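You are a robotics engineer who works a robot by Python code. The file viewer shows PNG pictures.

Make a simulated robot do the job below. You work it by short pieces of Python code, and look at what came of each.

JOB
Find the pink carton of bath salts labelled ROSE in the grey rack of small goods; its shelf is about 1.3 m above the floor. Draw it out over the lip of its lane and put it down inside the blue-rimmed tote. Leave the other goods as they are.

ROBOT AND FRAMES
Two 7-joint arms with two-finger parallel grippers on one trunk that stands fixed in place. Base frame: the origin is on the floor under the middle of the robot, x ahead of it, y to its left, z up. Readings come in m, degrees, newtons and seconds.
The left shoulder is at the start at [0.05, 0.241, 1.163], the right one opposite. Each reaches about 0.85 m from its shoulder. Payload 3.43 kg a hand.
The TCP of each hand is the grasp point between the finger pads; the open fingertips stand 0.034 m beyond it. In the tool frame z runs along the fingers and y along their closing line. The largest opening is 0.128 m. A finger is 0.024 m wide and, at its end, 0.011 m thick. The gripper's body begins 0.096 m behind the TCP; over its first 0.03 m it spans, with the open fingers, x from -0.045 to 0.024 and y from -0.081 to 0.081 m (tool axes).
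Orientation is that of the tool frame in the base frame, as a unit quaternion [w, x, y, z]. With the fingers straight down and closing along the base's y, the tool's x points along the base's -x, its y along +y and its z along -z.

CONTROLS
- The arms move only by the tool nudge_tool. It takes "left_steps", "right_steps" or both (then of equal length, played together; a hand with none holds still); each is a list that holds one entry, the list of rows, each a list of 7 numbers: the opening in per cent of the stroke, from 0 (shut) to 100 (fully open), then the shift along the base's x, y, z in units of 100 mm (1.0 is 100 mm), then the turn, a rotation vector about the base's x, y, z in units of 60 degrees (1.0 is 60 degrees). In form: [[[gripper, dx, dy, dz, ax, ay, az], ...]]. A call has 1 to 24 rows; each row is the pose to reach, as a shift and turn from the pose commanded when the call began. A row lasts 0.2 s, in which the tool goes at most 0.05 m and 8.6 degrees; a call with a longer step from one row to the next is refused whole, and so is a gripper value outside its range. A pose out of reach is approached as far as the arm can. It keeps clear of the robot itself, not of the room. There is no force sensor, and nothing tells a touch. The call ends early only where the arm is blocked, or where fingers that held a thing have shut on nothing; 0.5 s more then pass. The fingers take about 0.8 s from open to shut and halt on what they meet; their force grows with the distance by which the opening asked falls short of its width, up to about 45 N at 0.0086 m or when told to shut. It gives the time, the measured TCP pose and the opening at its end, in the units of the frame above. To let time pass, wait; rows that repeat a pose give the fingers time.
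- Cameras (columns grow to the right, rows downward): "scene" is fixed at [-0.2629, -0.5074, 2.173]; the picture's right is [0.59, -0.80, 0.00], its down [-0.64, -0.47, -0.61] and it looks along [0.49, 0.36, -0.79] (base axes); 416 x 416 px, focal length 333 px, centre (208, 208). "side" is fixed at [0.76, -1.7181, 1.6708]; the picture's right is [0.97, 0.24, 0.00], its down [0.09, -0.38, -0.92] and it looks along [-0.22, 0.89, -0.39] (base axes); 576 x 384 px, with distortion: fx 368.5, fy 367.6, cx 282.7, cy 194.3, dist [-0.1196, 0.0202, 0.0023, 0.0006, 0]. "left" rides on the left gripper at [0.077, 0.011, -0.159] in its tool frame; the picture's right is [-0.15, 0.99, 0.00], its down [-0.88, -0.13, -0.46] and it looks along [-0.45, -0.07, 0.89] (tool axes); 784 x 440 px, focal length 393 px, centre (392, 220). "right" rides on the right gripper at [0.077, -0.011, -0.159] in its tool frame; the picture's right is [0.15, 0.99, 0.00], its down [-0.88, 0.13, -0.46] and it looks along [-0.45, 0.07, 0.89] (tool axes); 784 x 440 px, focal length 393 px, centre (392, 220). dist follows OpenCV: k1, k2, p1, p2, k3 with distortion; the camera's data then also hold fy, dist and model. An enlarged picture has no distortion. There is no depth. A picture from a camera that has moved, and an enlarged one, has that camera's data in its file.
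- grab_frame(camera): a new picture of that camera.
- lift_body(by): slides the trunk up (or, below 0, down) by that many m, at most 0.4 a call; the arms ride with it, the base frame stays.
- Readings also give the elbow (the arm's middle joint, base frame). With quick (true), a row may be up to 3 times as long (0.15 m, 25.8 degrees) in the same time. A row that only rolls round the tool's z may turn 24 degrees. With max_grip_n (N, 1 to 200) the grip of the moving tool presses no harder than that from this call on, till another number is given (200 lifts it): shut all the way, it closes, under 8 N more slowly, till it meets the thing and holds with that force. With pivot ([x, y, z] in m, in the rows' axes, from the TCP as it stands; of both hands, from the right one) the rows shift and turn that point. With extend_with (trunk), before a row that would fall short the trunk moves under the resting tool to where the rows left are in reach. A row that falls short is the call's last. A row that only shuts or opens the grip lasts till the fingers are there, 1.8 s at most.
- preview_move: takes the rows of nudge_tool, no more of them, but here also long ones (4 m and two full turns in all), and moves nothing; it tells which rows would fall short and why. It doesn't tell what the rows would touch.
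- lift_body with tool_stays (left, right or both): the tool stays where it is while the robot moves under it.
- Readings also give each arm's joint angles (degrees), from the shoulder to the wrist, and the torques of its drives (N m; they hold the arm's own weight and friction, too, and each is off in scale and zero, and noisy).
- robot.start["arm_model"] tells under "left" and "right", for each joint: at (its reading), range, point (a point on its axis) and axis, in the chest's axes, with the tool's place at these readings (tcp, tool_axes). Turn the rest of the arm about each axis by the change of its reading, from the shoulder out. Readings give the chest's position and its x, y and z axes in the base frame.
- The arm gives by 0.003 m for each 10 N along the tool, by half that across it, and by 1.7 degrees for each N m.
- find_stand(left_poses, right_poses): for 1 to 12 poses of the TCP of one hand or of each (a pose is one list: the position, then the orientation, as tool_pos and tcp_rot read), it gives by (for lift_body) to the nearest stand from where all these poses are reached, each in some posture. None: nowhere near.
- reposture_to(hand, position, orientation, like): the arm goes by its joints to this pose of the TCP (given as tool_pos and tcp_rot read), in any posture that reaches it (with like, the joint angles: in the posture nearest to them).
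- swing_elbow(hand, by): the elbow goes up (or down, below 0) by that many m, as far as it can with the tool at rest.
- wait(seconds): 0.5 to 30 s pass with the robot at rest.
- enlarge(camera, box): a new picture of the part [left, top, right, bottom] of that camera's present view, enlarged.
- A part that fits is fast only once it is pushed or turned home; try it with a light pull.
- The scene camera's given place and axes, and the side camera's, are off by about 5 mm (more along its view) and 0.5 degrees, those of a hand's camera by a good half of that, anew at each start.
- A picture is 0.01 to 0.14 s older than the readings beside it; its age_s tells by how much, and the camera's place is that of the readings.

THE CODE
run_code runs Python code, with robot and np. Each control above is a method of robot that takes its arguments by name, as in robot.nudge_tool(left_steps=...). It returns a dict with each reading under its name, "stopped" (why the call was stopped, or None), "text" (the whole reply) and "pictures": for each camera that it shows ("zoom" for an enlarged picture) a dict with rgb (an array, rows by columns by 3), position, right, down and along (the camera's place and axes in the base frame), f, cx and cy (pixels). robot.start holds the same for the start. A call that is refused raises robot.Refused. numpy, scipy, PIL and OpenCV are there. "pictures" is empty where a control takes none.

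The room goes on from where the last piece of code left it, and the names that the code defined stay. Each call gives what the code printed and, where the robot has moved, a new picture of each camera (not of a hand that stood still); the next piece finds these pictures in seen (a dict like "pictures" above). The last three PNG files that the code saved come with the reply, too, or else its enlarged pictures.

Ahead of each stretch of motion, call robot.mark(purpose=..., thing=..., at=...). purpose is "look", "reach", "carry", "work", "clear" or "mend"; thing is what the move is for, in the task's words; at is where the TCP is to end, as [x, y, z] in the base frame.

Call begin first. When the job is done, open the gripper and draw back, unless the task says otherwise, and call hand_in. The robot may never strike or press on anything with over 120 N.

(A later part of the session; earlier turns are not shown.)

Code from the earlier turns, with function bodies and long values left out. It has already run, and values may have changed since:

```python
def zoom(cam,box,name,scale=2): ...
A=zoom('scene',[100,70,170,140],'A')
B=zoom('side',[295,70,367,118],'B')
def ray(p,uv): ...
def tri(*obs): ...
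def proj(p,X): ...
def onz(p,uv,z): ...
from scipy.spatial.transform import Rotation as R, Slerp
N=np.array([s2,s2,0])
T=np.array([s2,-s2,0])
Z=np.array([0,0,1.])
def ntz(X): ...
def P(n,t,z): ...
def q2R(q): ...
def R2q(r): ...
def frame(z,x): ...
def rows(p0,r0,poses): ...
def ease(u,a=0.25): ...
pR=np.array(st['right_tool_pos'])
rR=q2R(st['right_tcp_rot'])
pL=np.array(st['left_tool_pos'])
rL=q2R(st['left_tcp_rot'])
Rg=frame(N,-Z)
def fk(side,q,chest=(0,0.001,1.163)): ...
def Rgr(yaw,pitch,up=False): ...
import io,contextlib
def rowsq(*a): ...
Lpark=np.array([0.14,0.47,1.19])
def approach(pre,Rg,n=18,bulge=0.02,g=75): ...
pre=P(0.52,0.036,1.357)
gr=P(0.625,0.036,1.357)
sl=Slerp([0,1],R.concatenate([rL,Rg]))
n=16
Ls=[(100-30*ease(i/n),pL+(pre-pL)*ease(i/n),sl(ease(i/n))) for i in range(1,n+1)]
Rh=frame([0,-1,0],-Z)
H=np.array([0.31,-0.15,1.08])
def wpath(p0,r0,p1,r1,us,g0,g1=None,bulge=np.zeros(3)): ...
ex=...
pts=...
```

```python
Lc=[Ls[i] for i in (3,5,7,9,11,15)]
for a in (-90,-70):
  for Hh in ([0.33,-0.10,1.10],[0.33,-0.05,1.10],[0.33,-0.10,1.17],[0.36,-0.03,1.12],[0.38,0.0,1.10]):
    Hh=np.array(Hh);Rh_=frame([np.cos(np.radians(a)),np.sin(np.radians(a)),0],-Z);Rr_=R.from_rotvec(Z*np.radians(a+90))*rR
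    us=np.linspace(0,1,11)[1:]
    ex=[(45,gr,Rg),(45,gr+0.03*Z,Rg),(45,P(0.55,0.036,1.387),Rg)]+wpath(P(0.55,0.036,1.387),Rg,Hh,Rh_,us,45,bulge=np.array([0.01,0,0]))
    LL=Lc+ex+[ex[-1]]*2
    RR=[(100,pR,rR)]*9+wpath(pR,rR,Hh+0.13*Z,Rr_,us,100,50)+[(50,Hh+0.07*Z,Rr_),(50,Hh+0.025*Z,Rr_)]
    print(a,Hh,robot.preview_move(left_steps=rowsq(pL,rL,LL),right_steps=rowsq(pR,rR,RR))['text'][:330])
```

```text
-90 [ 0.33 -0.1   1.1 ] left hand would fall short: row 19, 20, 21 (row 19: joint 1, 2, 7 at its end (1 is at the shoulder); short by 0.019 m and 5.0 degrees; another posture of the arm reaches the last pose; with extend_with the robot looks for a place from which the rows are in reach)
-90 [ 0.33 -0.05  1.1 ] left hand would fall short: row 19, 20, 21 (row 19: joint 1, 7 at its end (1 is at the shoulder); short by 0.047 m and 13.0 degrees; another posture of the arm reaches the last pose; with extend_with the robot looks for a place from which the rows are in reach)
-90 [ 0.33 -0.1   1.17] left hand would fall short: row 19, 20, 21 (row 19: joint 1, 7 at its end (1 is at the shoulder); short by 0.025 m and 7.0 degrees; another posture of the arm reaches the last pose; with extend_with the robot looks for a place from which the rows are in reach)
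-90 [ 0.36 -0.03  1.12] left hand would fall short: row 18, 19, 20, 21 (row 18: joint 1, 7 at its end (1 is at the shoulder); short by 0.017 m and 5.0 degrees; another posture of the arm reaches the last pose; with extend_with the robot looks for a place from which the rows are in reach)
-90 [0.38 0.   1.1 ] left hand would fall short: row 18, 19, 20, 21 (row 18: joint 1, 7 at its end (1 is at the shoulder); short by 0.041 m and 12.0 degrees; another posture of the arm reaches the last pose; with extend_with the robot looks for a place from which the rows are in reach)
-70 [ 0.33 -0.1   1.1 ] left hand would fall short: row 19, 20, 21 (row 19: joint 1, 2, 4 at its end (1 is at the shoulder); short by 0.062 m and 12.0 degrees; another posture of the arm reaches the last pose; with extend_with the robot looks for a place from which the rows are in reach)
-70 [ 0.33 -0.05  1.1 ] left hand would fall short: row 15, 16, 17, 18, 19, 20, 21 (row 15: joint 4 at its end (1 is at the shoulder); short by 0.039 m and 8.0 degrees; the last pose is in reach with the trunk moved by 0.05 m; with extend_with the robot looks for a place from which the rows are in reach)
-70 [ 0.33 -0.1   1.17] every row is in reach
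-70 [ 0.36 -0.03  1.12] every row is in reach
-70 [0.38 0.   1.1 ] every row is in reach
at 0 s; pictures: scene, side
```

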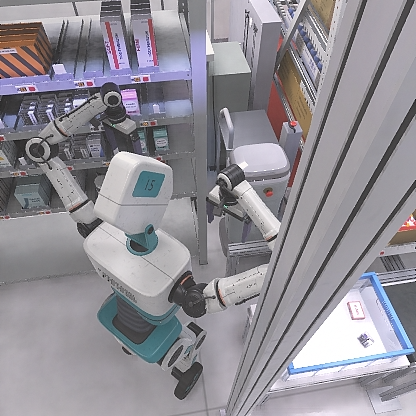

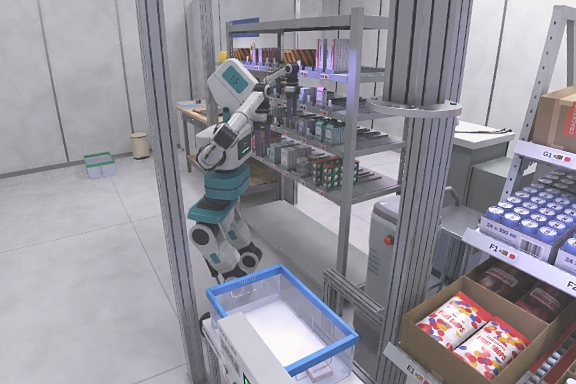

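```python
robot.mark(purpose='reach',thing='pink ROSE bath salts carton',at=[float(v) for v in pre])
res=robot.nudge_tool(left_steps=rows(pL,rL,Ls))
print(res['text'])
cL=(pre.copy(),Rg)
```

```text
rows 16 max step [0.0084 8.2134]
clock: 3.7
left_tool_pos: [0.3922, 0.3424, 1.3569]
left_tcp_rot: [0.655, -0.269, 0.652, 0.272]
left_opening: 0.0897
left_joint angles: [1.0, 142.7, 43.0, 135.4, 66.5, -102.1, 105.7]
left_joint torques: [4.92, 2.47, 3.05, -5.26, -1.06, -0.31, 0.01]
left_elbow: [0.0582, 0.4182, 1.4178]
right_tool_pos: [0.2963, -0.1782, 1.232]
right_tcp_rot: [0.0, 0.0, 1.0, -0.001]
right_opening: 0.1281
right_joint angles: [131.9, 42.3, -78.4, 106.4, -44.9, 115.2, -101.9]
right_joint torques: [11.0, -1.98, 4.66, -4.96, 0.09, 0.07, 0.11]
right_elbow: [0.2282, -0.4337, 1.3292]
left joints allow a turn about the tool's z of: [280.0, -70.0]
trunk travel left (down, up): [-0.335, 0.066]
chest position: [-0.0001, 0.0009, 1.1625]
chest axes: [[1.0, 0.0, -0.0001], [0.0, 1.0, 0.0001], [0.0001, -0.0001, 1.0]]
at 4 s; pictures: scene, left, side
```

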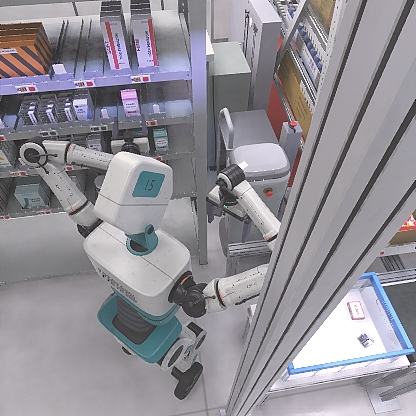

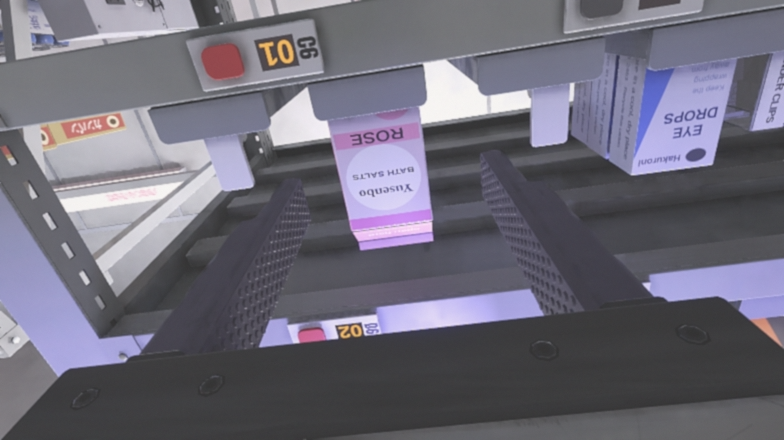

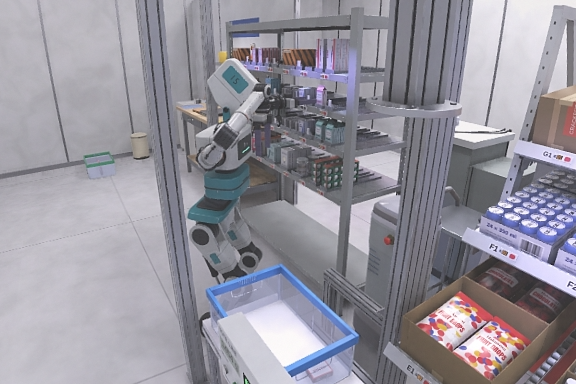

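```python
L1=seen['left'];res1=res
La=zoom('left',[170,0,610,260],'La')
Lb=zoom('left',[240,190,540,360],'Lb')
A2=zoom('scene',[100,70,170,140],'A2')
```

```text
La {'position': array([0.2728, 0.2379, 1.2768]), 'right': array([-0.7001,  0.6988,  0.1474]), 'down': array([-0.2326, -0.4183,  0.878 ]), 'along': array([0.6752, 0.5804, 0.4553]), 'f': 1330.6, 'cx': 790.8, 'cy': 744.6, 'age_s': 0.117} (880, 1568, 3)
Lb {'position': array([0.2728, 0.2379, 1.2768]), 'right': array([-0.7001,  0.6988,  0.1474]), 'down': array([-0.2326, -0.4183,  0.878 ]), 'along': array([0.6752, 0.5804, 0.4553]), 'f': 2035.2, 'cx': 794.4, 'cy': 155.2, 'age_s': 0.117} (880, 1568, 3)
A2 {'position': array([-0.2629, -0.5074,  2.173 ]), 'right': array([ 0.5944, -0.8042,  0.    ]), 'down': array([-0.6358, -0.47  , -0.6123]), 'along': array([ 0.4924,  0.3639, -0.7906]), 'f': 3954.6, 'cx': 1283.6, 'cy': 1640.2, 'age_s': 0.139} (832, 832, 3)
at 4 s; pictures: La.png, Lb.png, A2.png
```

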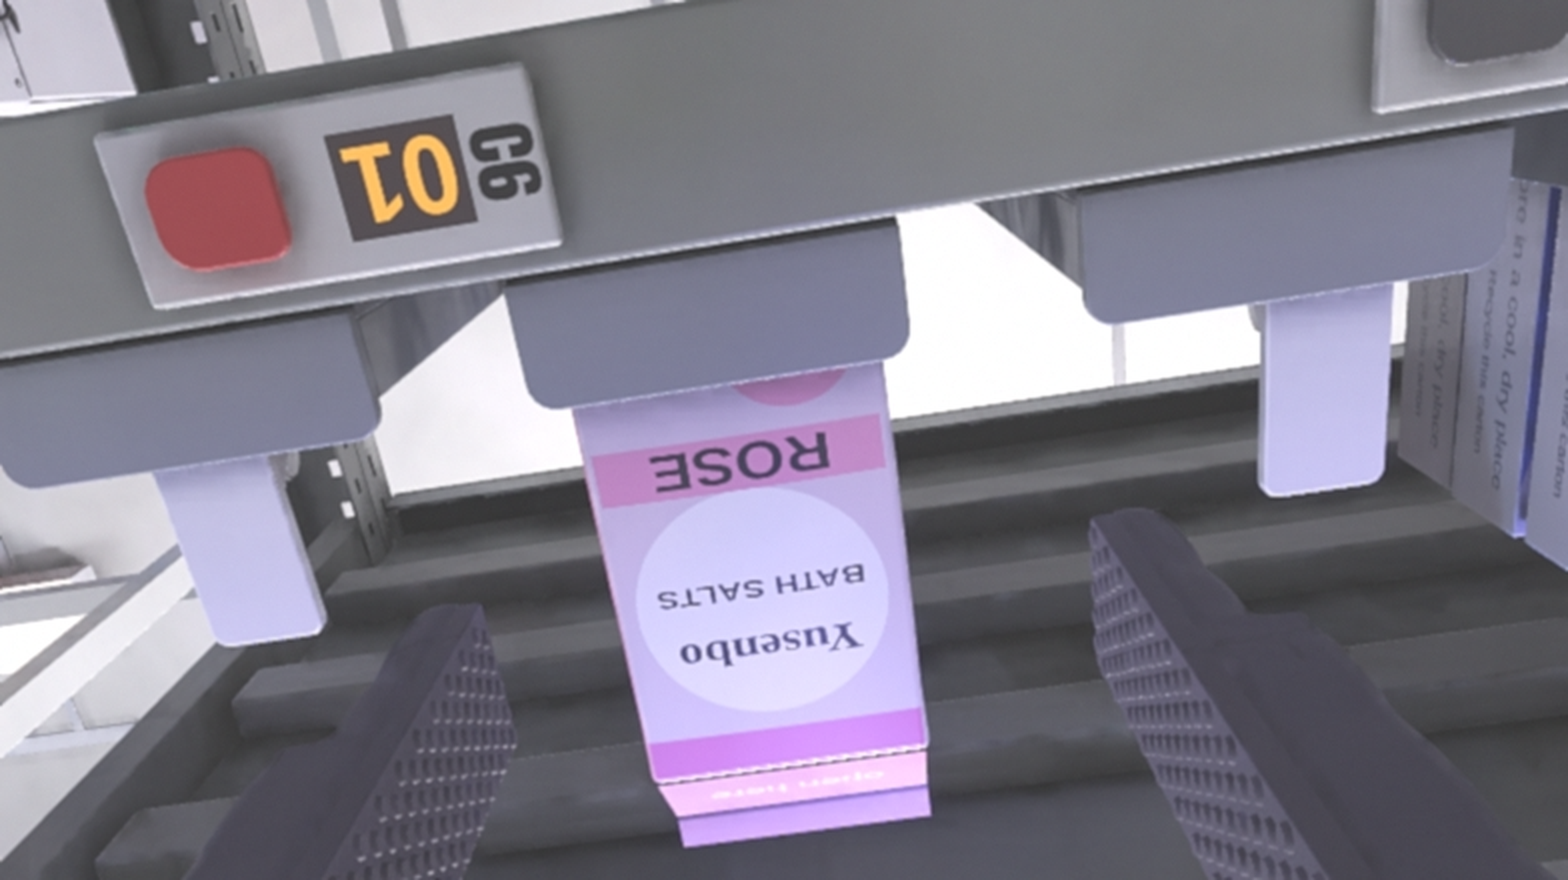

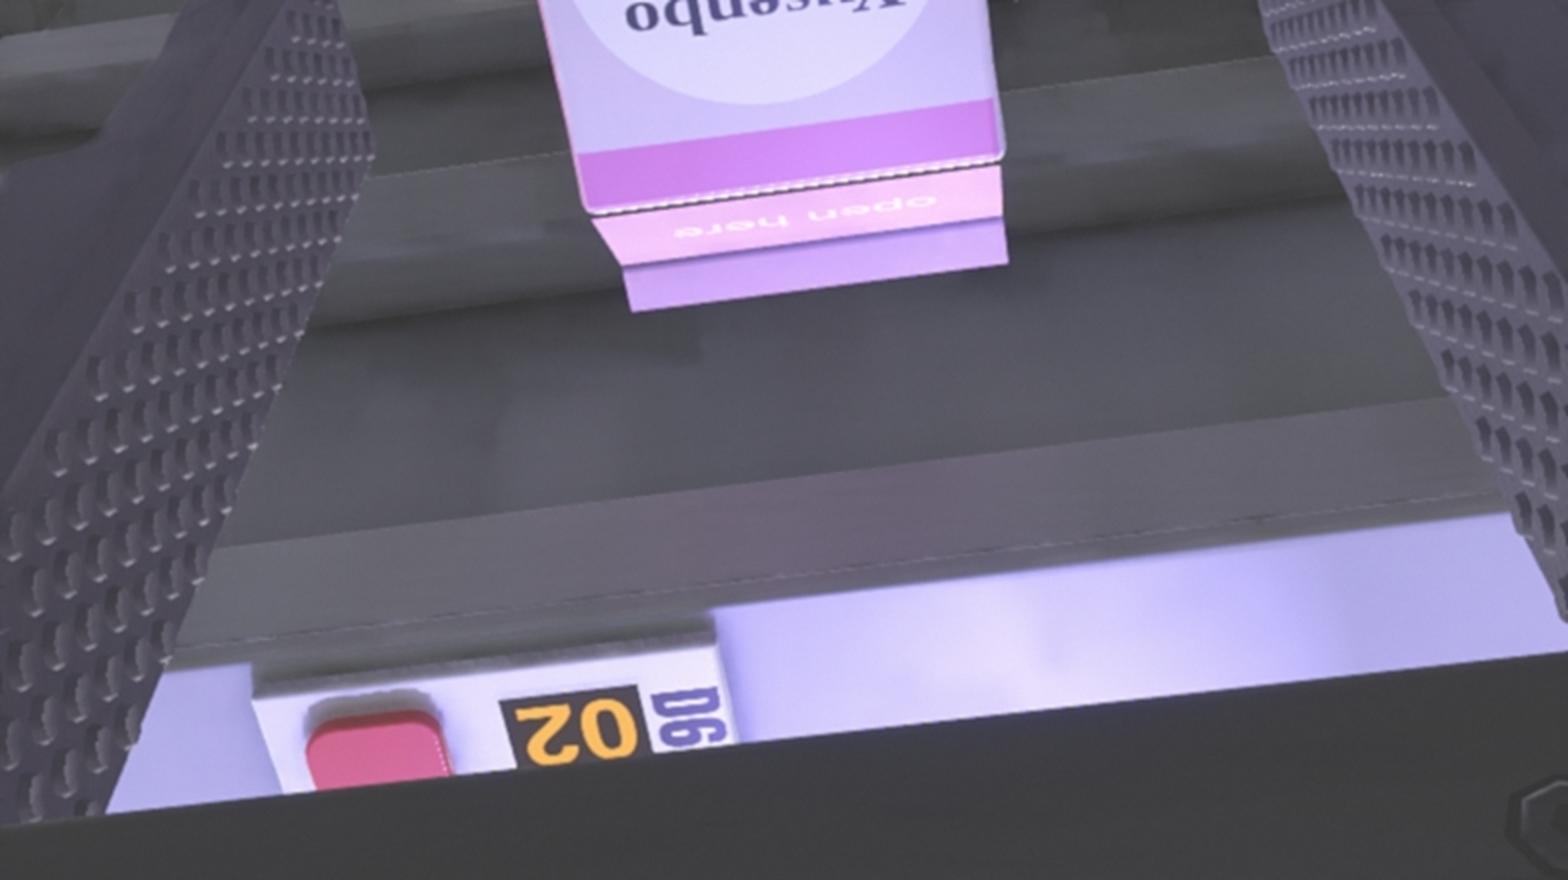

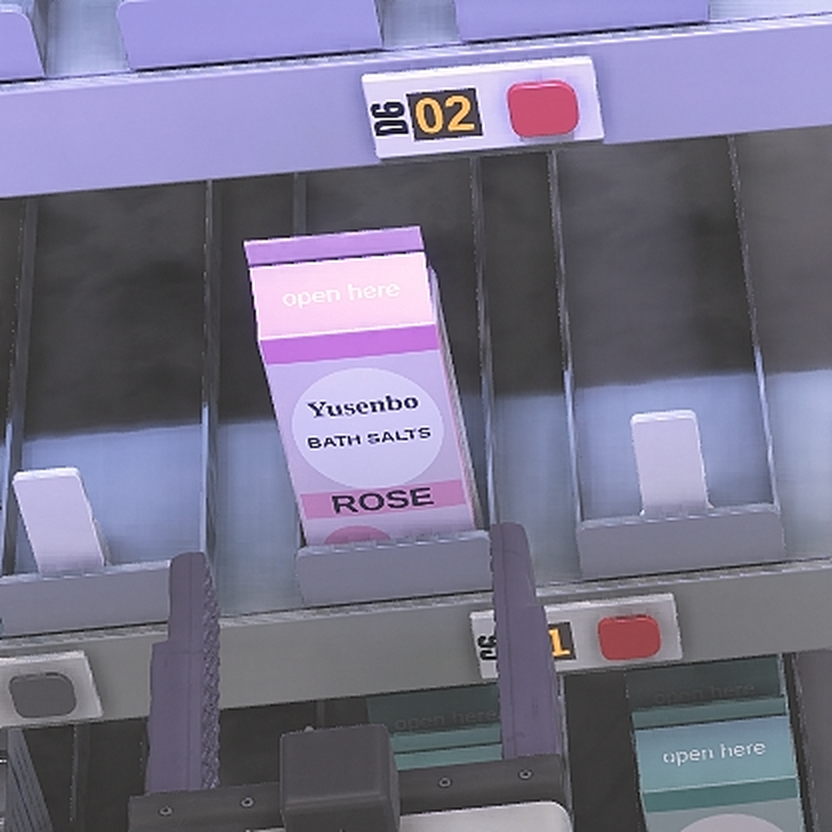

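```python
from scipy.optimize import least_squares
obs={k:[('scene',A,a),('side',B,b)] for k,(a,b) in pts.items()}
def add(k,*o): obs.setdefault(k,[]).extend(o)
for k,uv in dict(finR=(685,847),finL=(931,814),bodyFTR=(657,782),bodyFTL=(928,746),C6TL=(563,245),C6TR=(155,309),C6BR=(95,138),C6BL=(522,64),pushTL=(329,632),pushTR=(221,647),
   rBR=(592,456),rTR=(604,508),rBL=(878,414),rTL=(885,468),lpTL=(1384,482),lpTR=(1259,498),lipTR=(533,411)).items(): add(k,('left',La,uv))
add('D6BR',('left',Lb,(253,697)));add('D6BL',('left',Lb,(717,645)))
for k,a,b in [('bodyFTL',(259,340),(348,320)),('rTL',(301,494),(343,486)),('rBL',(306,519),(342,511)),('rTR',(460,480),(429,503)),('rBR',(463,504),(428,531)),('C6BL',(481,677),(390,709)),('lpTL',(12,472),(205,411)),('lpTR',(76,467),(241,415))]:
    add(k,('scene',A,a),('side',B,b))
add('bodyBTR',('scene',A,(436,270)),('side',B,(507,329)))
def adj(p,d):
    M=np.c_[p['right'],p['down'],p['along']];q=dict(p);M2=M@R.from_rotvec(d[3:]).as_matrix()
    q['position']=np.array(p['position'])+M@d[:3];q['right'],q['down'],q['along']=M2.T;return q
pt=np.array(res1['left_tool_pos']);rt=q2R(res1['left_tcp_rot'])
for x in (-0.012,0.012):
  for y in (-0.0449,0.0449):
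    X=pt+rt.apply([x,y,0.034]);print(x,y,ntz(X),proj(La,X),proj(A,X))
known=[('scene',A,(203,553),pt+rt.apply([-0.011,0.0449,0.034]),5),('scene',A,(493,524),pt+rt.apply([-0.011,-0.0449,0.034]),5),
 ('left',La,(499,675),pt+rt.apply([0,-0.0449,0.034]),8),('left',La,(1094,594),pt+rt.apply([0,0.0449,0.034]),8)]
cams=['scene','side','left','right']
def ba(obs,known):
    ks=list(obs);X0=np.array([tri(*[(p,uv) for c,p,uv in obs[k]])[0] for k in ks])
    sg=np.array([[.005,.005,.008]+[np.radians(.5)]*3]*2+[[.003]*3+[np.radians(.3)]*3]*2)
    def f(v):
        d=v[:24].reshape(4,6);X=v[24:].reshape(-1,3);r=[(d/sg).ravel()]
        for k,x in zip(ks,X):
            for c,p,uv in obs[k]: r.append((proj(adj(p,d[cams.index(c)]),x)-uv)/2)
        for c,p,uv,x,s in known: r.append((proj(adj(p,d[cams.index(c)]),x)-uv)/s)
        return np.concatenate(r)
    s=least_squares(f,np.r_[np.zeros(24),X0.ravel()],loss='soft_l1',x_scale=0.005)
    return dict(zip(cams,s.x[:24].reshape(4,6))),dict(zip(ks,s.x[24:].reshape(-1,3))),s
dc,W2,s=ba(obs,known);print(dc,np.sqrt(np.mean(s.fun**2)))
for k in W2: print(k,ntz(W2[k]))
def onn(p,uv,n):
    o,d=ray(p,uv);return o+d*(n-o@N)/(d@N)
for n_ in (0.604,0.608): print('beam bottom',ntz(onn(adj(Lb,dc['left']),(900,587),n_)),ntz(onn(adj(B,dc['side']),(600,184),n_)),ntz(onn(adj(A,dc['scene']),(300,172),n_)))
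```

```text
Traceback (most recent call last):
  File "code13", line 2, in <module>
    obs={k:[('scene',A,a),('side',B,b)] for k,(a,b) in pts.items()}
                                                       ^^^^^^^^^
AttributeError: 'numpy.ndarray' object has no attribute 'items'. Did you mean: 'item'?
at 4 s; pictures: none, as the robot has not moved
```

```python
pts0={'finR':((419,227),(476,262)),'finL':((244,241),(383,249)),'bodyFTR':((436,324),(443,334)),
'lipTR':((493,531),(433,561)),'lipBR':((501,587),(431,622)),'nlipTR':((779,505),(601,600)),'nlipBR':((786,560),(598,664)),
'C6TL':((471,611),(392,636)),'C6TR':((674,594),(508,662)),'C6BR':((680,660),(505,737)),
'D6TL':((362,75),(413,67)),'D6TR':((592,57),(534,81)),'D6BR':((603,139),(531,162)),'D6BL':((377,158),(410,146)),
'pushTL':((630,414),(530,480)),'pushTR':((695,411),(570,485))}
obs={k:[('scene',A,a),('side',B,b)] for k,(a,b) in pts0.items()}
def add(k,*o): obs.setdefault(k,[]).extend(o)
for k,uv in dict(finR=(685,847),finL=(931,814),bodyFTR=(657,782),bodyFTL=(928,746),C6TL=(563,245),C6TR=(155,309),C6BR=(95,138),C6BL=(522,64),pushTL=(329,632),pushTR=(221,647),
   rBR=(592,456),rTR=(604,508),rBL=(878,414),rTL=(885,468),lpTL=(1384,482),lpTR=(1259,498),lipTR=(533,411)).items(): add(k,('left',La,uv))
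add('D6BR',('left',Lb,(253,697)));add('D6BL',('left',Lb,(717,645)))
for k,a,b in [('bodyFTL',(259,340),(348,320)),('rTL',(301,494),(343,486)),('rBL',(306,519),(342,511)),('rTR',(460,480),(429,503)),('rBR',(463,504),(428,531)),('C6BL',(481,677),(390,709)),('lpTL',(12,472),(205,411)),('lpTR',(76,467),(241,415))]:
    add(k,('scene',A,a),('side',B,b))
add('bodyBTR',('scene',A,(436,270)),('side',B,(507,329)))
def adj(p,d):
    M=np.c_[p['right'],p['down'],p['along']];q=dict(p);M2=M@R.from_rotvec(d[3:]).as_matrix()
    q['position']=np.array(p['position'])+M@d[:3];q['right'],q['down'],q['along']=M2.T;return q
pt=np.array(res1['left_tool_pos']);rt=q2R(res1['left_tcp_rot'])
for x in (-0.012,0.012):
  for y in (-0.0449,0.0449):
    X=pt+rt.apply([x,y,0.034]);print(x,y,ntz(X),proj(La,X),proj(A,X))
known=[('scene',A,(203,553),pt+rt.apply([-0.011,0.0449,0.034]),5),('scene',A,(493,524),pt+rt.apply([-0.011,-0.0449,0.034]),5),
 ('left',La,(499,675),pt+rt.apply([0,-0.0449,0.034]),8),('left',La,(1094,594),pt+rt.apply([0,0.0449,0.034]),8)]
cams=['scene','side','left','right']
def ba(obs,known):
    ks=list(obs);X0=np.array([tri(*[(p,uv) for c,p,uv in obs[k]])[0] for k in ks])
    sg=np.array([[.005,.005,.008]+[np.radians(.5)]*3]*2+[[.003]*3+[np.radians(.3)]*3]*2)
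    def f(v):
        d=v[:24].reshape(4,6);X=v[24:].reshape(-1,3);r=[(d/sg).ravel()];cache={}
        def g(c,p):
            if id(p) not in cache: cache[id(p)]=adj(p,d[cams.index(c)])
            return cache[id(p)]
        for k,x in zip(ks,X):
            for c,p,uv in obs[k]: r.append((proj(g(c,p),x)-uv)/2)
        for c,p,uv,x,s in known: r.append((proj(g(c,p),x)-uv)/s)
        return np.concatenate(r)
    s=least_squares(f,np.r_[np.zeros(24),X0.ravel()],x_scale=0.005,max_nfev=20)
    s=least_squares(f,s.x,loss='soft_l1',x_scale=0.005,max_nfev=20)
    return dict(zip(cams,s.x[:24].reshape(4,6))),dict(zip(ks,s.x[24:].reshape(-1,3))),s
dc,W2,s=ba(obs,known);print(dc,np.sqrt(np.mean(s.fun**2)))
for k in W2: print(k,ntz(W2[k]))
def onn(p,uv,n):
    o,d=ray(p,uv);return o+d*(n-o@N)/(d@N)
for n_ in (0.604,0.608): print('beam bottom',ntz(onn(adj(Lb,dc['left']),(900,587),n_)),ntz(onn(adj(B,dc['side']),(600,184),n_)),ntz(onn(adj(A,dc['scene']),(300,172),n_)))
```

```text
-0.012 -0.0449 [0.5534 0.0802 1.369 ] [535.7773 743.0474] [504.3612 552.4342]
-0.012 0.0449 [ 0.5534 -0.0096  1.3692] [1090.3902  669.4771] [225.7392 577.3411]
0.012 -0.0449 [0.5535 0.0801 1.345 ] [499.8144 606.1186] [515.4591 612.2666]
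0.012 0.0449 [ 0.5535 -0.0097  1.3452] [1083.4015  524.527 ] [240.9817 637.1903]
{'scene': array([ 0.    ,  0.0016,  0.0099, -0.0034,  0.0027, -0.0007]), 'side': array([-0.0005,  0.0002, -0.0024,  0.0006,  0.    ,  0.0013]), 'left': array([0.0008, 0.0004, 0.0055, 0.0016, 0.0011, 0.0006]), 'right': array([-0., -0.,  0.,  0.,  0., -0.])} 0.5365088684377587
finR [0.6228 0.0707 1.4333]
finL [0.6229 0.0149 1.433 ]
bodyFTR [0.6084 0.0712 1.4083]
lipTR [0.6042 0.0774 1.3286]
lipBR [0.6042 0.0767 1.3064]
nlipTR [0.6048 0.1744 1.3287]
nlipBR [0.6047 0.1746 1.3062]
C6TL [0.5969 0.0647 1.3013]
C6TR [0.597  0.1344 1.3012]
C6BR [0.5963 0.1339 1.2748]
D6TL [0.5963 0.0644 1.5019]
D6TR [0.5964 0.1338 1.5019]
D6BR [0.5964 0.1337 1.4748]
D6BL [0.5959 0.0642 1.4748]
pushTL [0.608  0.1282 1.3655]
pushTR [0.6083 0.1502 1.3656]
bodyFTL [0.6075 0.0145 1.4078]
C6BL [0.5963 0.0648 1.2746]
rBR [0.607  0.0693 1.3387]
rTR [0.6069 0.0693 1.3486]
rBL [0.6066 0.0166 1.3387]
rTL [0.6065 0.0166 1.3486]
lpTL [ 0.6073 -0.0746  1.3653]
lpTR [ 0.6085 -0.0525  1.3655]
bodyBTR [0.6371 0.0721 1.4086]
beam bottom [0.604  0.0371 1.4749] [0.604  0.1633 1.4695] [0.604  0.0392 1.4673]
beam bottom [0.608  0.0373 1.4781] [0.608  0.1584 1.4689] [0.608  0.0387 1.4649]
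at 4 s; pictures: none, as the robot has not moved
```

```python
gr=P(0.616,0.043,1.357)
n=6
ps=[(70-5*ease(i/n),P(0.52+0.096*ease(i/n),0.036+0.007*ease(i/4),1.357),Rg) for i in range(1,n+1)]+[(0,gr,Rg)]
robot.mark(purpose='reach',thing='pink ROSE bath salts carton',at=[float(v) for v in gr])
res=robot.nudge_tool(left_steps=rows(*cL,ps),max_grip_n=22)
print(res['text']);cL=(gr.copy(),Rg);res2=res
print(ntz(res['left_tool_pos']))
B2=zoom('side',[295,70,367,118],'B2')
A3=zoom('scene',[100,70,170,140],'A3')
```

```text
rows 7 max step [0.0215 0.    ]
clock: 6.8
left_tool_pos: [0.4645, 0.4051, 1.3574]
left_tcp_rot: [0.653, -0.271, 0.653, 0.271]
left_opening: 0.058
left_joint angles: [-6.6, 134.2, 35.5, 125.6, 49.7, -94.0, 98.1]
left_joint torques: [6.16, 5.11, 4.19, -4.63, -1.13, -0.37, 0.05]
left_elbow: [0.0902, 0.4542, 1.3828]
right_tool_pos: [0.2961, -0.1781, 1.232]
right_tcp_rot: [0.0, 0.0, 1.0, -0.001]
right_opening: 0.1281
right_joint angles: [131.9, 42.3, -78.4, 106.5, -44.9, 115.1, -101.8]
right_joint torques: [10.5, -1.62, 4.72, -4.72, 0.06, 0.01, 0.12]
right_elbow: [0.2276, -0.4357, 1.33]
left joints allow a turn about the tool's z of: [280.0, -90.0]
trunk travel left (down, up): [-0.335, 0.066]
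chest position: [-0.0002, 0.001, 1.1632]
chest axes: [[1.0, 0.0, 0.0], [0.0, 1.0, 0.0], [0.0, 0.0, 1.0]]
[0.6149 0.042  1.3574]
B2 {'position': array([ 0.76  , -1.7181,  1.6708]), 'right': array([0.9717, 0.2364, 0.    ]), 'down': array([ 0.0928, -0.3813, -0.9198]), 'along': array([-0.2174,  0.8937, -0.3924]), 'f': 5612.8, 'cx': -174.4, 'cy': 1941.0, 'age_s': 0.13} (768, 1152, 3)
A3 {'position': array([-0.2629, -0.5074,  2.173 ]), 'right': array([ 0.5944, -0.8042,  0.    ]), 'down': array([-0.6358, -0.47  , -0.6123]), 'along': array([ 0.4924,  0.3639, -0.7906]), 'f': 3954.6, 'cx': 1283.6, 'cy': 1640.2, 'age_s': 0.117} (832, 832, 3)
at 7 s; pictures: scene, left, side, B2.png, A3.png
```

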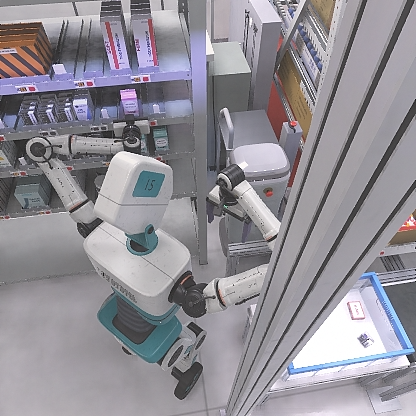

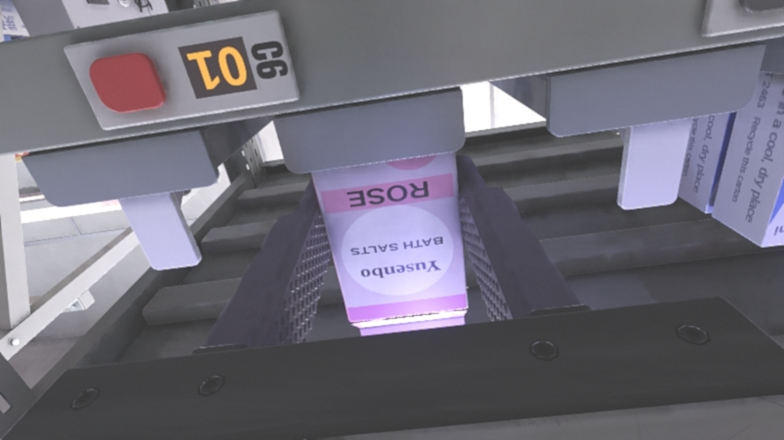

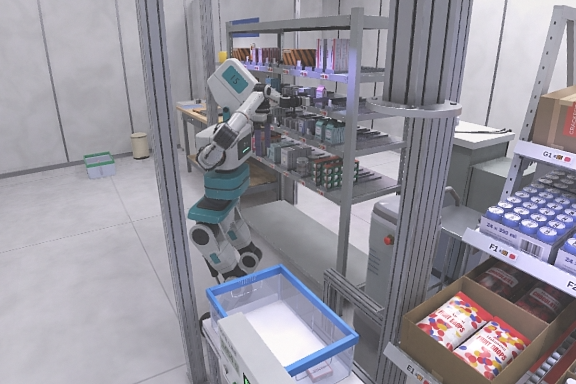

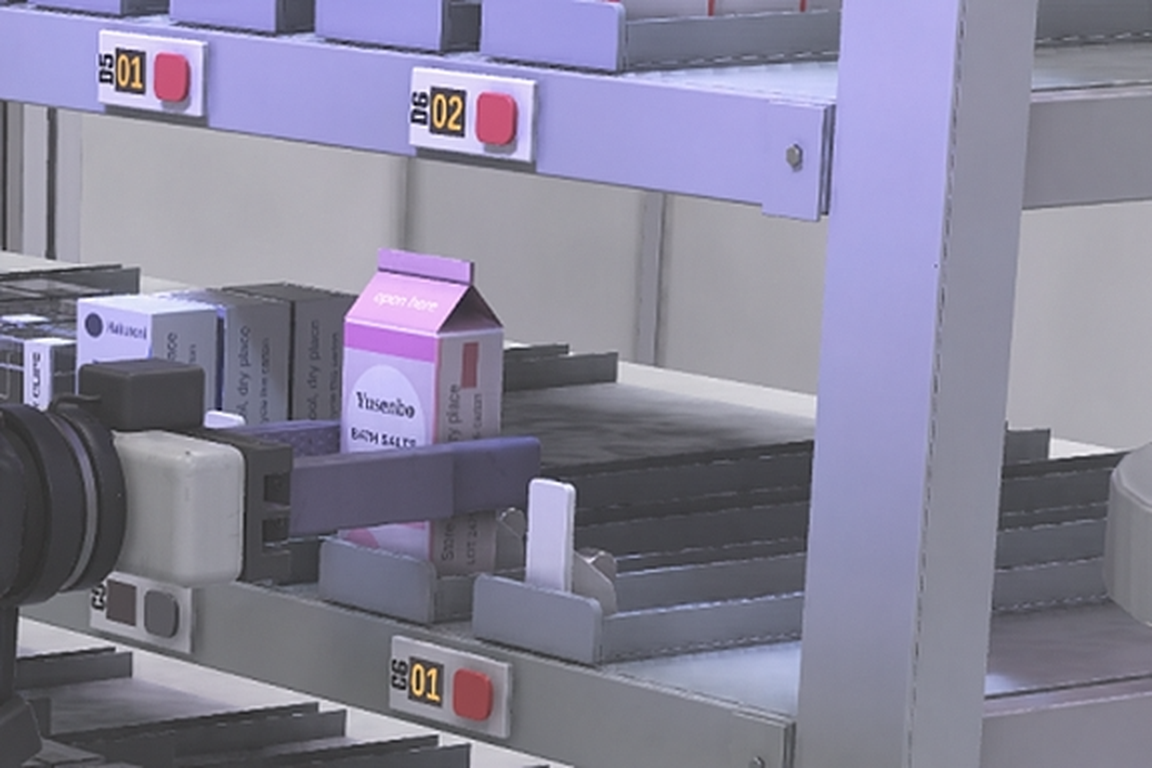

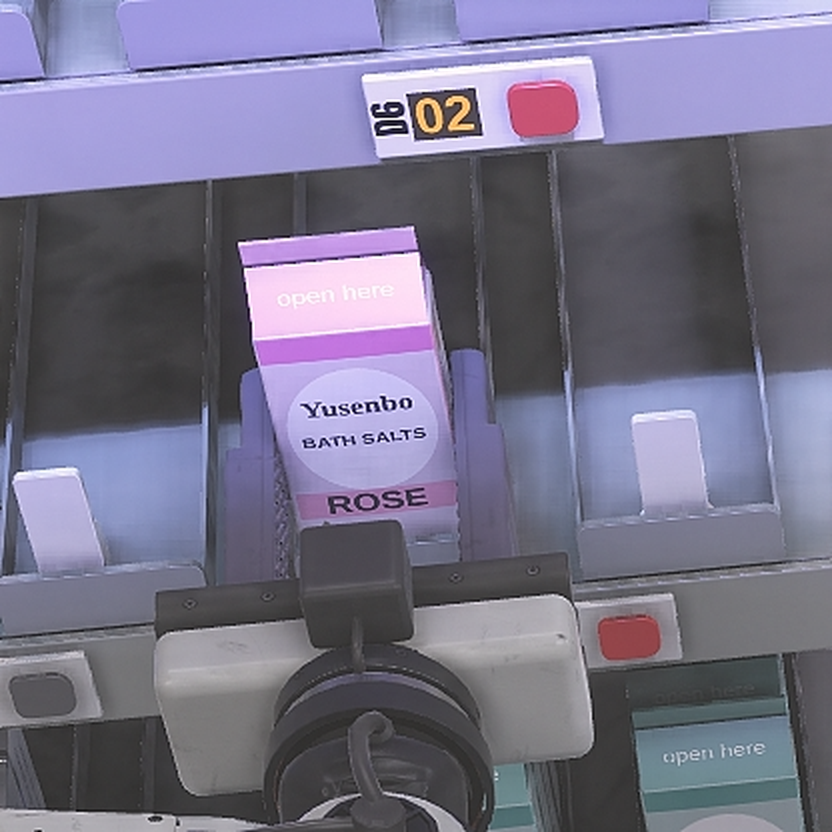

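```python
L2=seen['left']
up=gr+0.030*Z+0.001*N
robot.mark(purpose='carry',thing='pink ROSE bath salts carton',at=[float(v) for v in up])
res=robot.nudge_tool(left_steps=rows(*cL,[(0,gr+(up-gr)*ease(i/4),Rg) for i in range(1,5)]))
print(res['text']);cL=(up.copy(),Rg);res3=res
print(ntz(res['left_tool_pos']))
B3=zoom('side',[295,70,367,118],'B3')
Lc_=zoom('left',[200,80,620,350],'Lc')
```

```text
rows 4 max step [0.01 0.  ]
clock: 8.0
left_tool_pos: [0.4637, 0.4054, 1.388]
left_tcp_rot: [0.652, -0.271, 0.654, 0.271]
left_opening: 0.058
left_joint angles: [-4.8, 135.3, 37.4, 121.3, 52.8, -92.4, 93.4]
left_joint torques: [7.36, 5.5, 4.49, -5.71, -2.13, -0.27, 0.1]
left_elbow: [0.0838, 0.4527, 1.3895]
right_tool_pos: [0.296, -0.1782, 1.2321]
right_tcp_rot: [0.0, 0.0, 1.0, -0.001]
right_opening: 0.1281
right_joint angles: [131.9, 42.3, -78.4, 106.5, -44.9, 115.1, -101.8]
right_joint torques: [10.47, -1.56, 4.64, -4.8, 0.06, 0.01, 0.1]
right_elbow: [0.2276, -0.4357, 1.33]
left joints allow a turn about the tool's z of: [270.0, -90.0]
trunk travel left (down, up): [-0.335, 0.066]
chest position: [-0.0003, 0.0009, 1.1632]
chest axes: [[1.0, 0.0, 0.0001], [0.0, 1.0, 0.0002], [-0.0001, -0.0002, 1.0]]
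[0.6145 0.0412 1.388 ]
B3 {'position': array([ 0.76  , -1.7181,  1.6708]), 'right': array([0.9717, 0.2364, 0.    ]), 'down': array([ 0.0928, -0.3813, -0.9198]), 'along': array([-0.2174,  0.8937, -0.3924]), 'f': 5612.8, 'cx': -174.4, 'cy': 1941.0, 'age_s': 0.121} (768, 1152, 3)
Lc {'position': array([0.3443, 0.3006, 1.3107]), 'right': array([-0.7005,  0.6981,  0.1482]), 'down': array([-0.2264, -0.4143,  0.8815]), 'along': array([0.6767, 0.5839, 0.4483]), 'f': 1281.4, 'cx': 725.4, 'cy': 456.2, 'age_s': 0.12} (880, 1568, 3)
at 8 s; pictures: scene, left, side, B3.png, Lc.png
```

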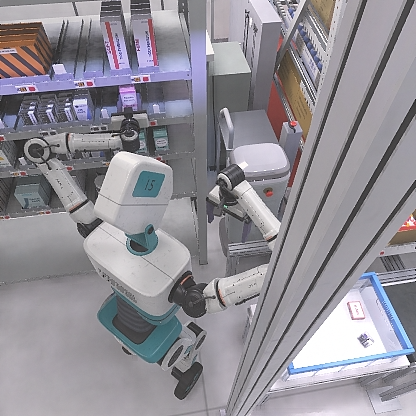

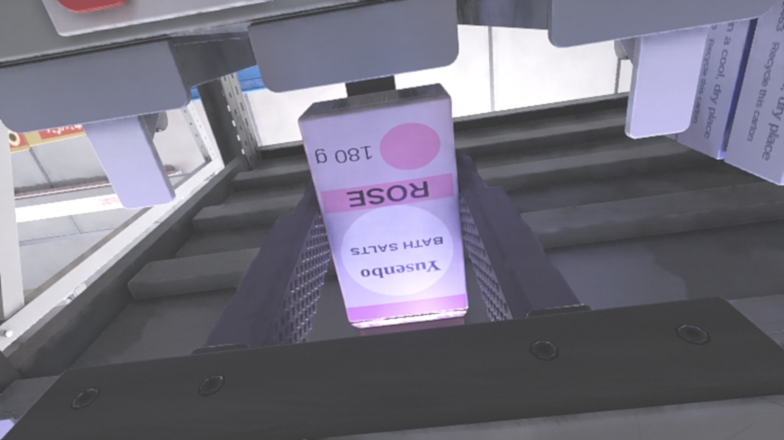

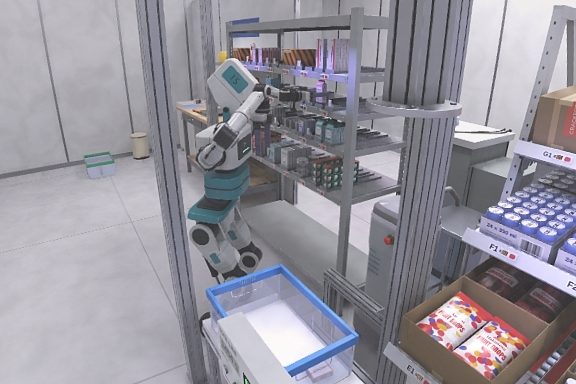

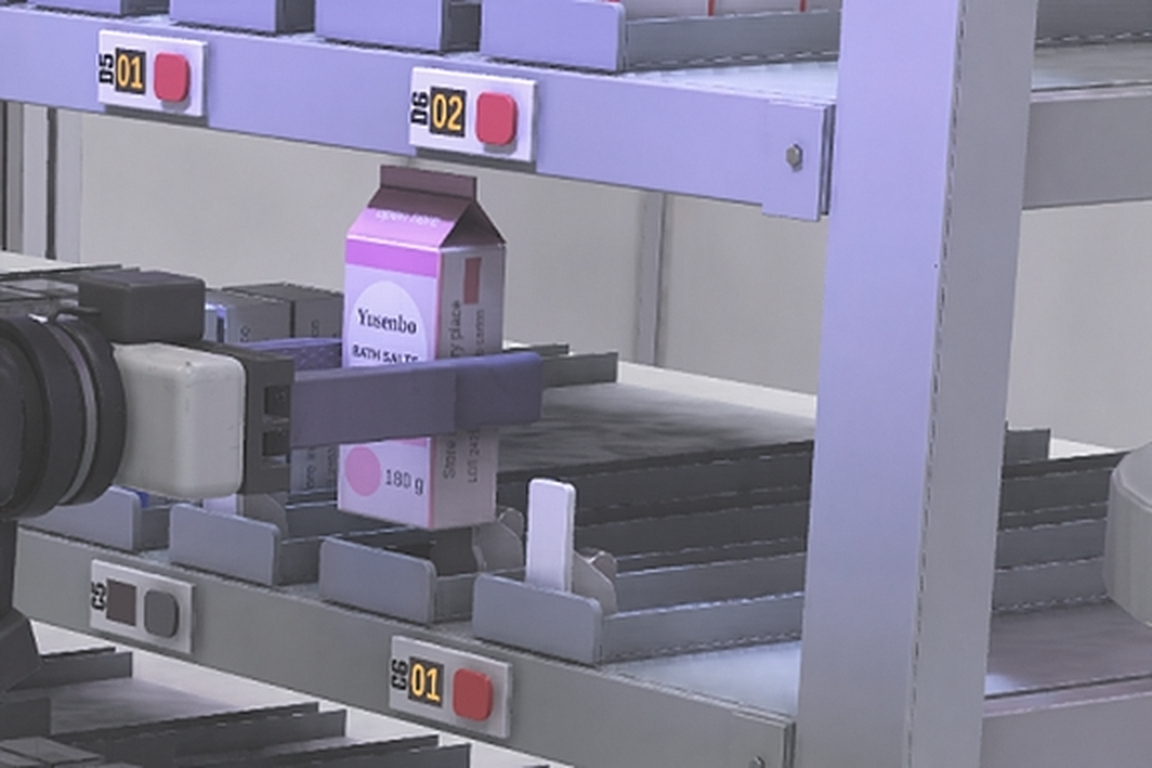

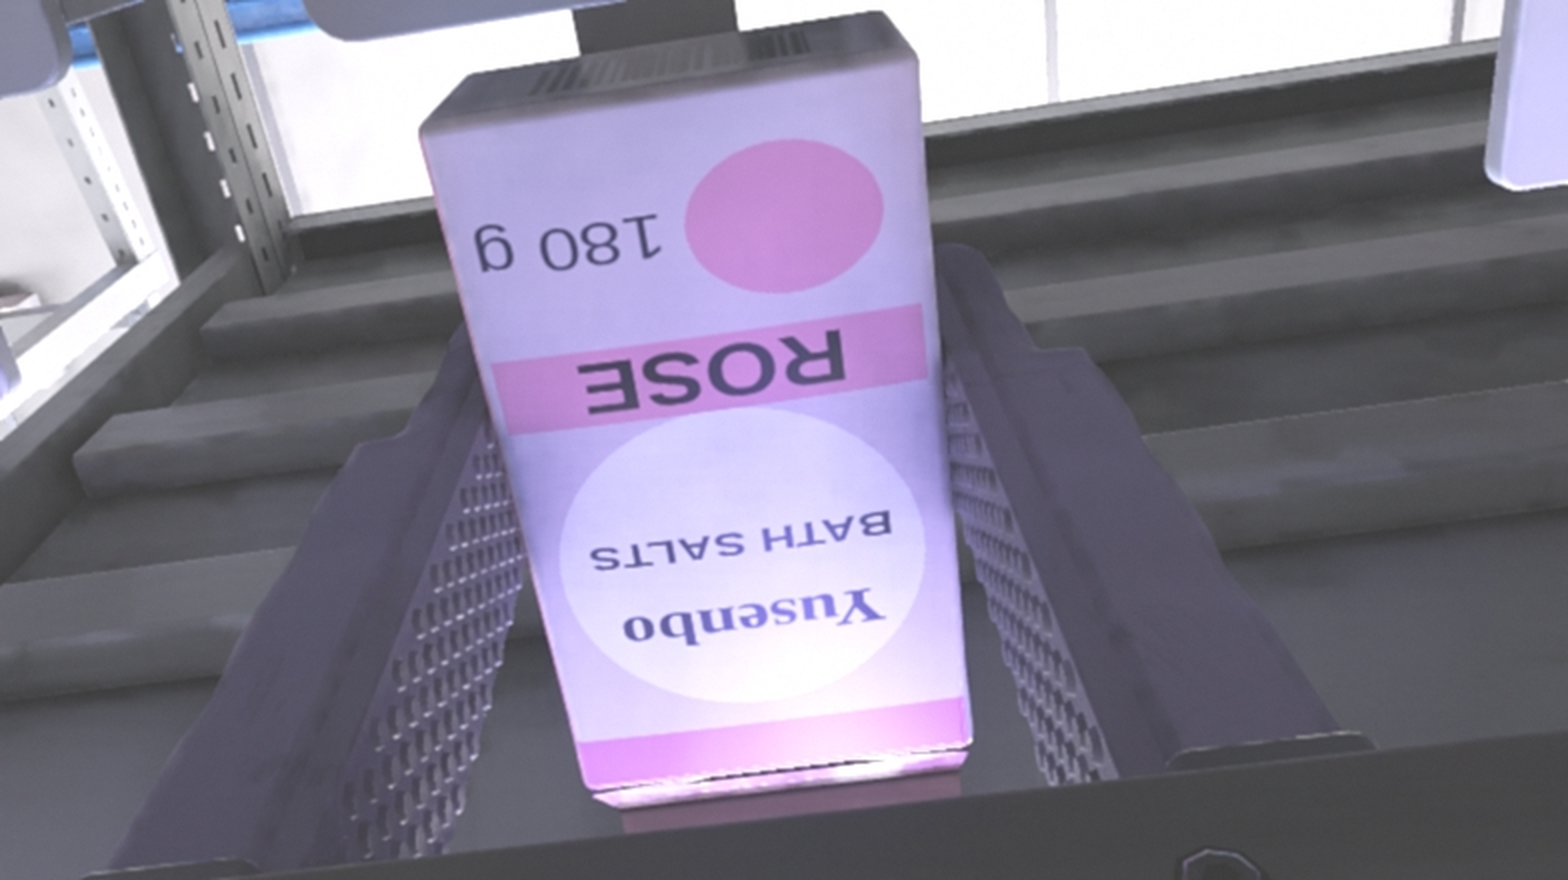

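```python
def up3(p,k=3):
    q=dict(p);q['f']=p['f']*k;q['cx']=p['cx']*k;q['cy']=p['cy']*k;return q
L2u=up3(L2)
for k,uv in dict(C6TL=(299,100),C6TR=(103,131),C6BR=(64,47),C6BL=(278,10),pushTL=(202,265),pushTR=(152,271),lpTL=(676,205),lpTR=(617,210)).items(): add(k,('left',L2u,np.array(uv)*3))
dc,W2,s=ba(obs,known);print(dc,np.sqrt(np.mean(s.fun**2)))
for k in ('finR','finL','bodyFTR','bodyFTL','rBR','rTR','rBL','rTL','bodyBTR','lipTR','pushTL'): print(k,ntz(W2[k]))
Lq=adj(Lc_,dc['left']);p3=np.array(res3['left_tool_pos']);r3=q2R(res3['left_tcp_rot'])
def tool_ray(p,uv,pt,rt):
    o,d=ray(p,uv);return rt.inv().apply(o-pt),rt.inv().apply(d)
for zf in (-0.008,-0.006,-0.004):
    o_=[]
    for uv in [(419,135),(918,60),(586,792),(972,745)]:
        o,d=tool_ray(Lq,uv,p3,r3);o_.append(o+d*(zf-o[2])/d[2])
    print(zf,np.array(o_))
Bq=adj(B3,dc['side'])
def ont(p,uv,t):
    o,d=ray(p,uv);return o+d*(t-o@T)/(d@T)
for nm,uv in dict(FB=(430,529),BB=(495,521),FT=(441,250),BT=(506,244),tipT=(543,351),tipB=(542,421),fin=(476,177)).items(): print(nm,ntz(ont(Bq,uv,0.0705 if 'tip' not in nm else 0.0815)))
def carry(Hh,a,n=19):
    Hh=np.array(Hh);Rh_=frame([np.cos(np.radians(a)),np.sin(np.radians(a)),0],-Z);Rr_=R.from_rotvec(Z*np.radians(a+90))*frame(-Z,[-1,0,0])
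    out=[(0,P(nn,0.043,1.3855),Rg) for nn in (0.611,0.599,0.584,0.567,0.549)]
    us=[ease(i/n,0.2) for i in range(1,n+1)]
    LL=out+wpath(P(0.538,0.043,1.3855),Rg,Hh,Rh_,us,0,bulge=np.array([0.015,0,0]))
    Rt=Hh+0.009*Rh_.apply([0,0,1])+0.14*Z
    vs=[ease((i-9)/10) for i in range(1,n+1)]
    RR=[(100,pR,rR)]*5+wpath(pR,rR,Rt,Rr_,vs,100,55)
    return LL,RR,Rh_,Rr_,Rt
for a,Hh in [(-45,[0.46,-0.05,1.12]),(-55,[0.43,-0.06,1.10]),(-60,[0.41,-0.06,1.10]),(-70,[0.38,-0.04,1.10]),(-60,[0.42,-0.03,1.10])]:
    LL,RR,Rh_,Rr_,Rt=carry(Hh,a)
    print(a,Hh,robot.preview_move(left_steps=rows(*cL,LL),right_steps=rows(pR,rR,RR))['text'][:300])
    zz=Rh_.apply([0,0,1])
    L_=LL[1::2]+[LL[-1]]*2+[(70,np.array(Hh)-0.04*zz,Rh_),(70,np.array(Hh)-0.08*zz,Rh_)];R_=RR[1::2]+[(55,Rt-0.06*Z,Rr_)]+[(25,Rt-0.115*Z,Rr_)]*3
    print('   ',robot.preview_move(left_steps=rowsq(*cL,L_),right_steps=rowsq(pR,rR,R_))['text'][:300])
```

```text
{'scene': array([-0.0007,  0.0017,  0.0116, -0.0035,  0.0026,  0.002 ]), 'side': array([-0.0034, -0.    ,  0.0007,  0.001 ,  0.0013,  0.0025]), 'left': array([ 0.0026, -0.0002,  0.006 , -0.0014, -0.0074, -0.0028]), 'right': array([-0., -0.,  0., -0.,  0., -0.])} 0.6520583986714065
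finR [0.6224 0.0714 1.4334]
finL [0.6227 0.0156 1.433 ]
bodyFTR [0.6081 0.0717 1.4084]
bodyFTL [0.6074 0.0152 1.4078]
rBR [0.6067 0.0698 1.3388]
rTR [0.6066 0.0698 1.3487]
rBL [0.6064 0.0171 1.3389]
rTL [0.6064 0.0171 1.3487]
bodyBTR [0.6368 0.0728 1.4087]
lipTR [0.6039 0.0779 1.3288]
pushTL [0.6072 0.1286 1.3658]
-0.008 [[ 0.0467 -0.0276 -0.008 ]
 [ 0.0466  0.0287 -0.008 ]
 [-0.0505 -0.0279 -0.008 ]
 [-0.0498  0.0288 -0.008 ]]
-0.006 [[ 0.0463 -0.0281 -0.006 ]
 [ 0.0463  0.029  -0.006 ]
 [-0.0523 -0.0284 -0.006 ]
 [-0.0515  0.029  -0.006 ]]
-0.004 [[ 0.0459 -0.0287 -0.004 ]
 [ 0.0459  0.0292 -0.004 ]
 [-0.054  -0.029  -0.004 ]
 [-0.0532  0.0292 -0.004 ]]
FB [0.6073 0.0705 1.3396]
BB [0.6374 0.0705 1.34  ]
FT [0.6073 0.0705 1.4385]
BT [0.6368 0.0705 1.4389]
tipT [0.6475 0.0815 1.4016]
tipB [0.6485 0.0815 1.3766]
fin [0.6218 0.0705 1.463 ]
rows 24 max step [0.0358 5.9211]
rows 24 max step [0.0282 6.    ]
-45 [0.46, -0.05, 1.12] left hand would fall short: row 22, 23, 24 (row 22: joint 1, 2 at its end (1 is at the shoulder); short by 0.017 m and 3.0 degrees; another posture of the arm reaches the last pose; with extend_with the robot looks for a place from which the rows are in reach)
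    left hand would fall short: row 11, 12, 13, 14, 16 (row 11: joint 1, 2 at its end (1 is at the shoulder); short by 0.018 m and 3.0 degrees; the last pose is in reach with the trunk moved by -0.2 m; with extend_with the robot looks for a place from which the rows are in reach)
rows 24 max step [0.038  6.5789]
rows 24 max step [0.0237 4.6667]
-55 [0.43, -0.06, 1.1] left hand would fall short: row 23, 24 (row 23: joint 1, 2 at its end (1 is at the shoulder); short by 0.015 m and 2.0 degrees; another posture of the arm reaches the last pose; with extend_with the robot looks for a place from which the rows are in reach)
    left hand would fall short: row 12, 13, 14, 16 (row 12: joint 1, 2 at its end (1 is at the shoulder); short by 0.02 m and 3.0 degrees; the last pose is in reach with the trunk moved by 0.05 m; with extend_with the robot looks for a place from which the rows are in reach)
rows 24 max step [0.0385 6.9079]
rows 24 max step [0.0216 4.    ]
-60 [0.41, -0.06, 1.1] every row is in reach
    left hand would fall short: row 16 (row 16: joint 4 at its end (1 is at the shoulder); short by 0.021 m and 0.0 degrees; the last pose is in reach with the trunk moved by 0.05 m; with extend_with the robot looks for a place from which the rows are in reach)
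rows 24 max step [0.0392 7.5658]
rows 24 max step [0.0208 2.6667]
-70 [0.38, -0.04, 1.1] every row is in reach
    every row is in reach
rows 24 max step [0.0374 6.9079]
rows 24 max step [0.0254 4.    ]
-60 [0.42, -0.03, 1.1] every row is in reach
    left hand would fall short: row 16 (row 16: joint 4 at its end (1 is at the shoulder); short by 0.011 m and 0.0 degrees; the last pose is in reach with the trunk moved by 0.05 m; with extend_with the robot looks for a place from which the rows are in reach)
at 8 s; pictures: scene, side
```

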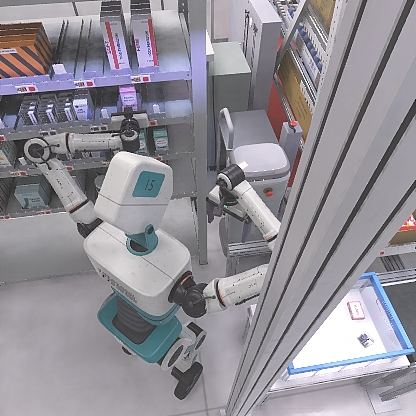

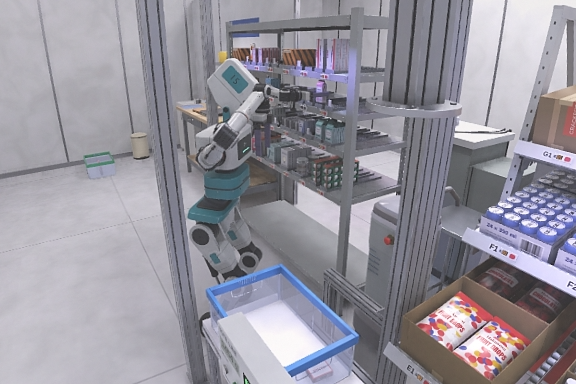

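```python
from scipy.spatial import cKDTree
def box(x,y,z,h=0.006):
    return np.array(np.meshgrid(*[np.linspace(a,b,max(2,int((b-a)/h)+1)) for a,b in (x,y,z)])).reshape(3,-1).T
def hand(op):
    return np.r_[box((-.014,.014),(op/2,op/2+.018),(-.096,.034)),box((-.014,.014),(-op/2-.018,-op/2),(-.096,.034)),box((-.045,.024),(-.081,.081),(-.15,-.096),.012),box((.05,.10),(-.035,.035),(-.19,-.14),.012)]
cart=box((-.076,.048),(-.029,.029),(-.008,.024))
LH=np.r_[hand(0.058),cart]
LL,RR,Rh,Rr,Rt=carry([0.39,-0.04,1.11],-70)
H=np.array([0.39,-0.04,1.11]);zh=Rh.apply([0,0,1])
Rt=H+0.008*zh+0.14*Z
RR=[(100,pR,rR)]*5+wpath(pR,rR,Rt,Rr,[ease((i-10)/9) for i in range(1,20)],100,50)
for (g,p,r),(g2,p2,r2) in zip(LL,RR):
    a_=p+r.apply(LH);b_=p2+r2.apply(hand(g2*0.00128))
    print(p,round((a_@N).max(),3),round(cKDTree(a_).query(b_)[0].min(),3))
print(robot.preview_move(left_steps=rows(*cL,LL),right_steps=rows(pR,rR,RR))['text'][:300])
L_=LL[1::2]+[LL[-1]]*2+[(70,H-0.04*zh,Rh),(70,H-0.09*zh,Rh)];R_=RR[1::2]+[(55,Rt-0.06*Z,Rr)]+[(25,Rt-0.11*Z,Rr)]*3
print('   ',robot.preview_move(left_steps=rowsq(*cL,L_),right_steps=rowsq(pR,rR,R_))['text'][:300])
```

```text
[0.4624 0.4016 1.3855] 0.645 0.34
[0.454  0.3932 1.3855] 0.633 0.331
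[0.4434 0.3825 1.3855] 0.618 0.32
[0.4313 0.3705 1.3855] 0.601 0.307
[0.4186 0.3578 1.3855] 0.583 0.293
[0.4147 0.3471 1.3831] 0.573 0.282
[0.4259 0.338  1.376 ] 0.577 0.276
[0.4435 0.3219 1.364 ] 0.582 0.266
[0.4655 0.2978 1.3474] 0.585 0.253
[0.4858 0.2695 1.3293] 0.584 0.239
[0.5018 0.2398 1.3112] 0.578 0.225
[0.5134 0.209  1.2931] 0.567 0.211
[0.5204 0.1778 1.2749] 0.551 0.199
[0.5227 0.1467 1.2568] 0.531 0.189
[0.5202 0.1162 1.2387] 0.508 0.179
[0.5132 0.0869 1.2206] 0.48 0.164
[0.5018 0.0592 1.2024] 0.453 0.136
[0.4864 0.0337 1.1843] 0.438 0.104
[0.4672 0.0107 1.1662] 0.423 0.078
[ 0.4449 -0.0092  1.1481] 0.412 0.064
[ 0.4221 -0.0246  1.1315] 0.4 0.026
[ 0.4046 -0.0338  1.1195] 0.392 0.02
[ 0.3937 -0.0386  1.1124] 0.386 0.03
[ 0.39 -0.04  1.11] 0.384 0.034
rows 24 max step [0.0392 7.5658]
rows 24 max step [0.0242 2.963 ]
every row is in reach
    every row is in reach
at 8 s; pictures: scene, side
```

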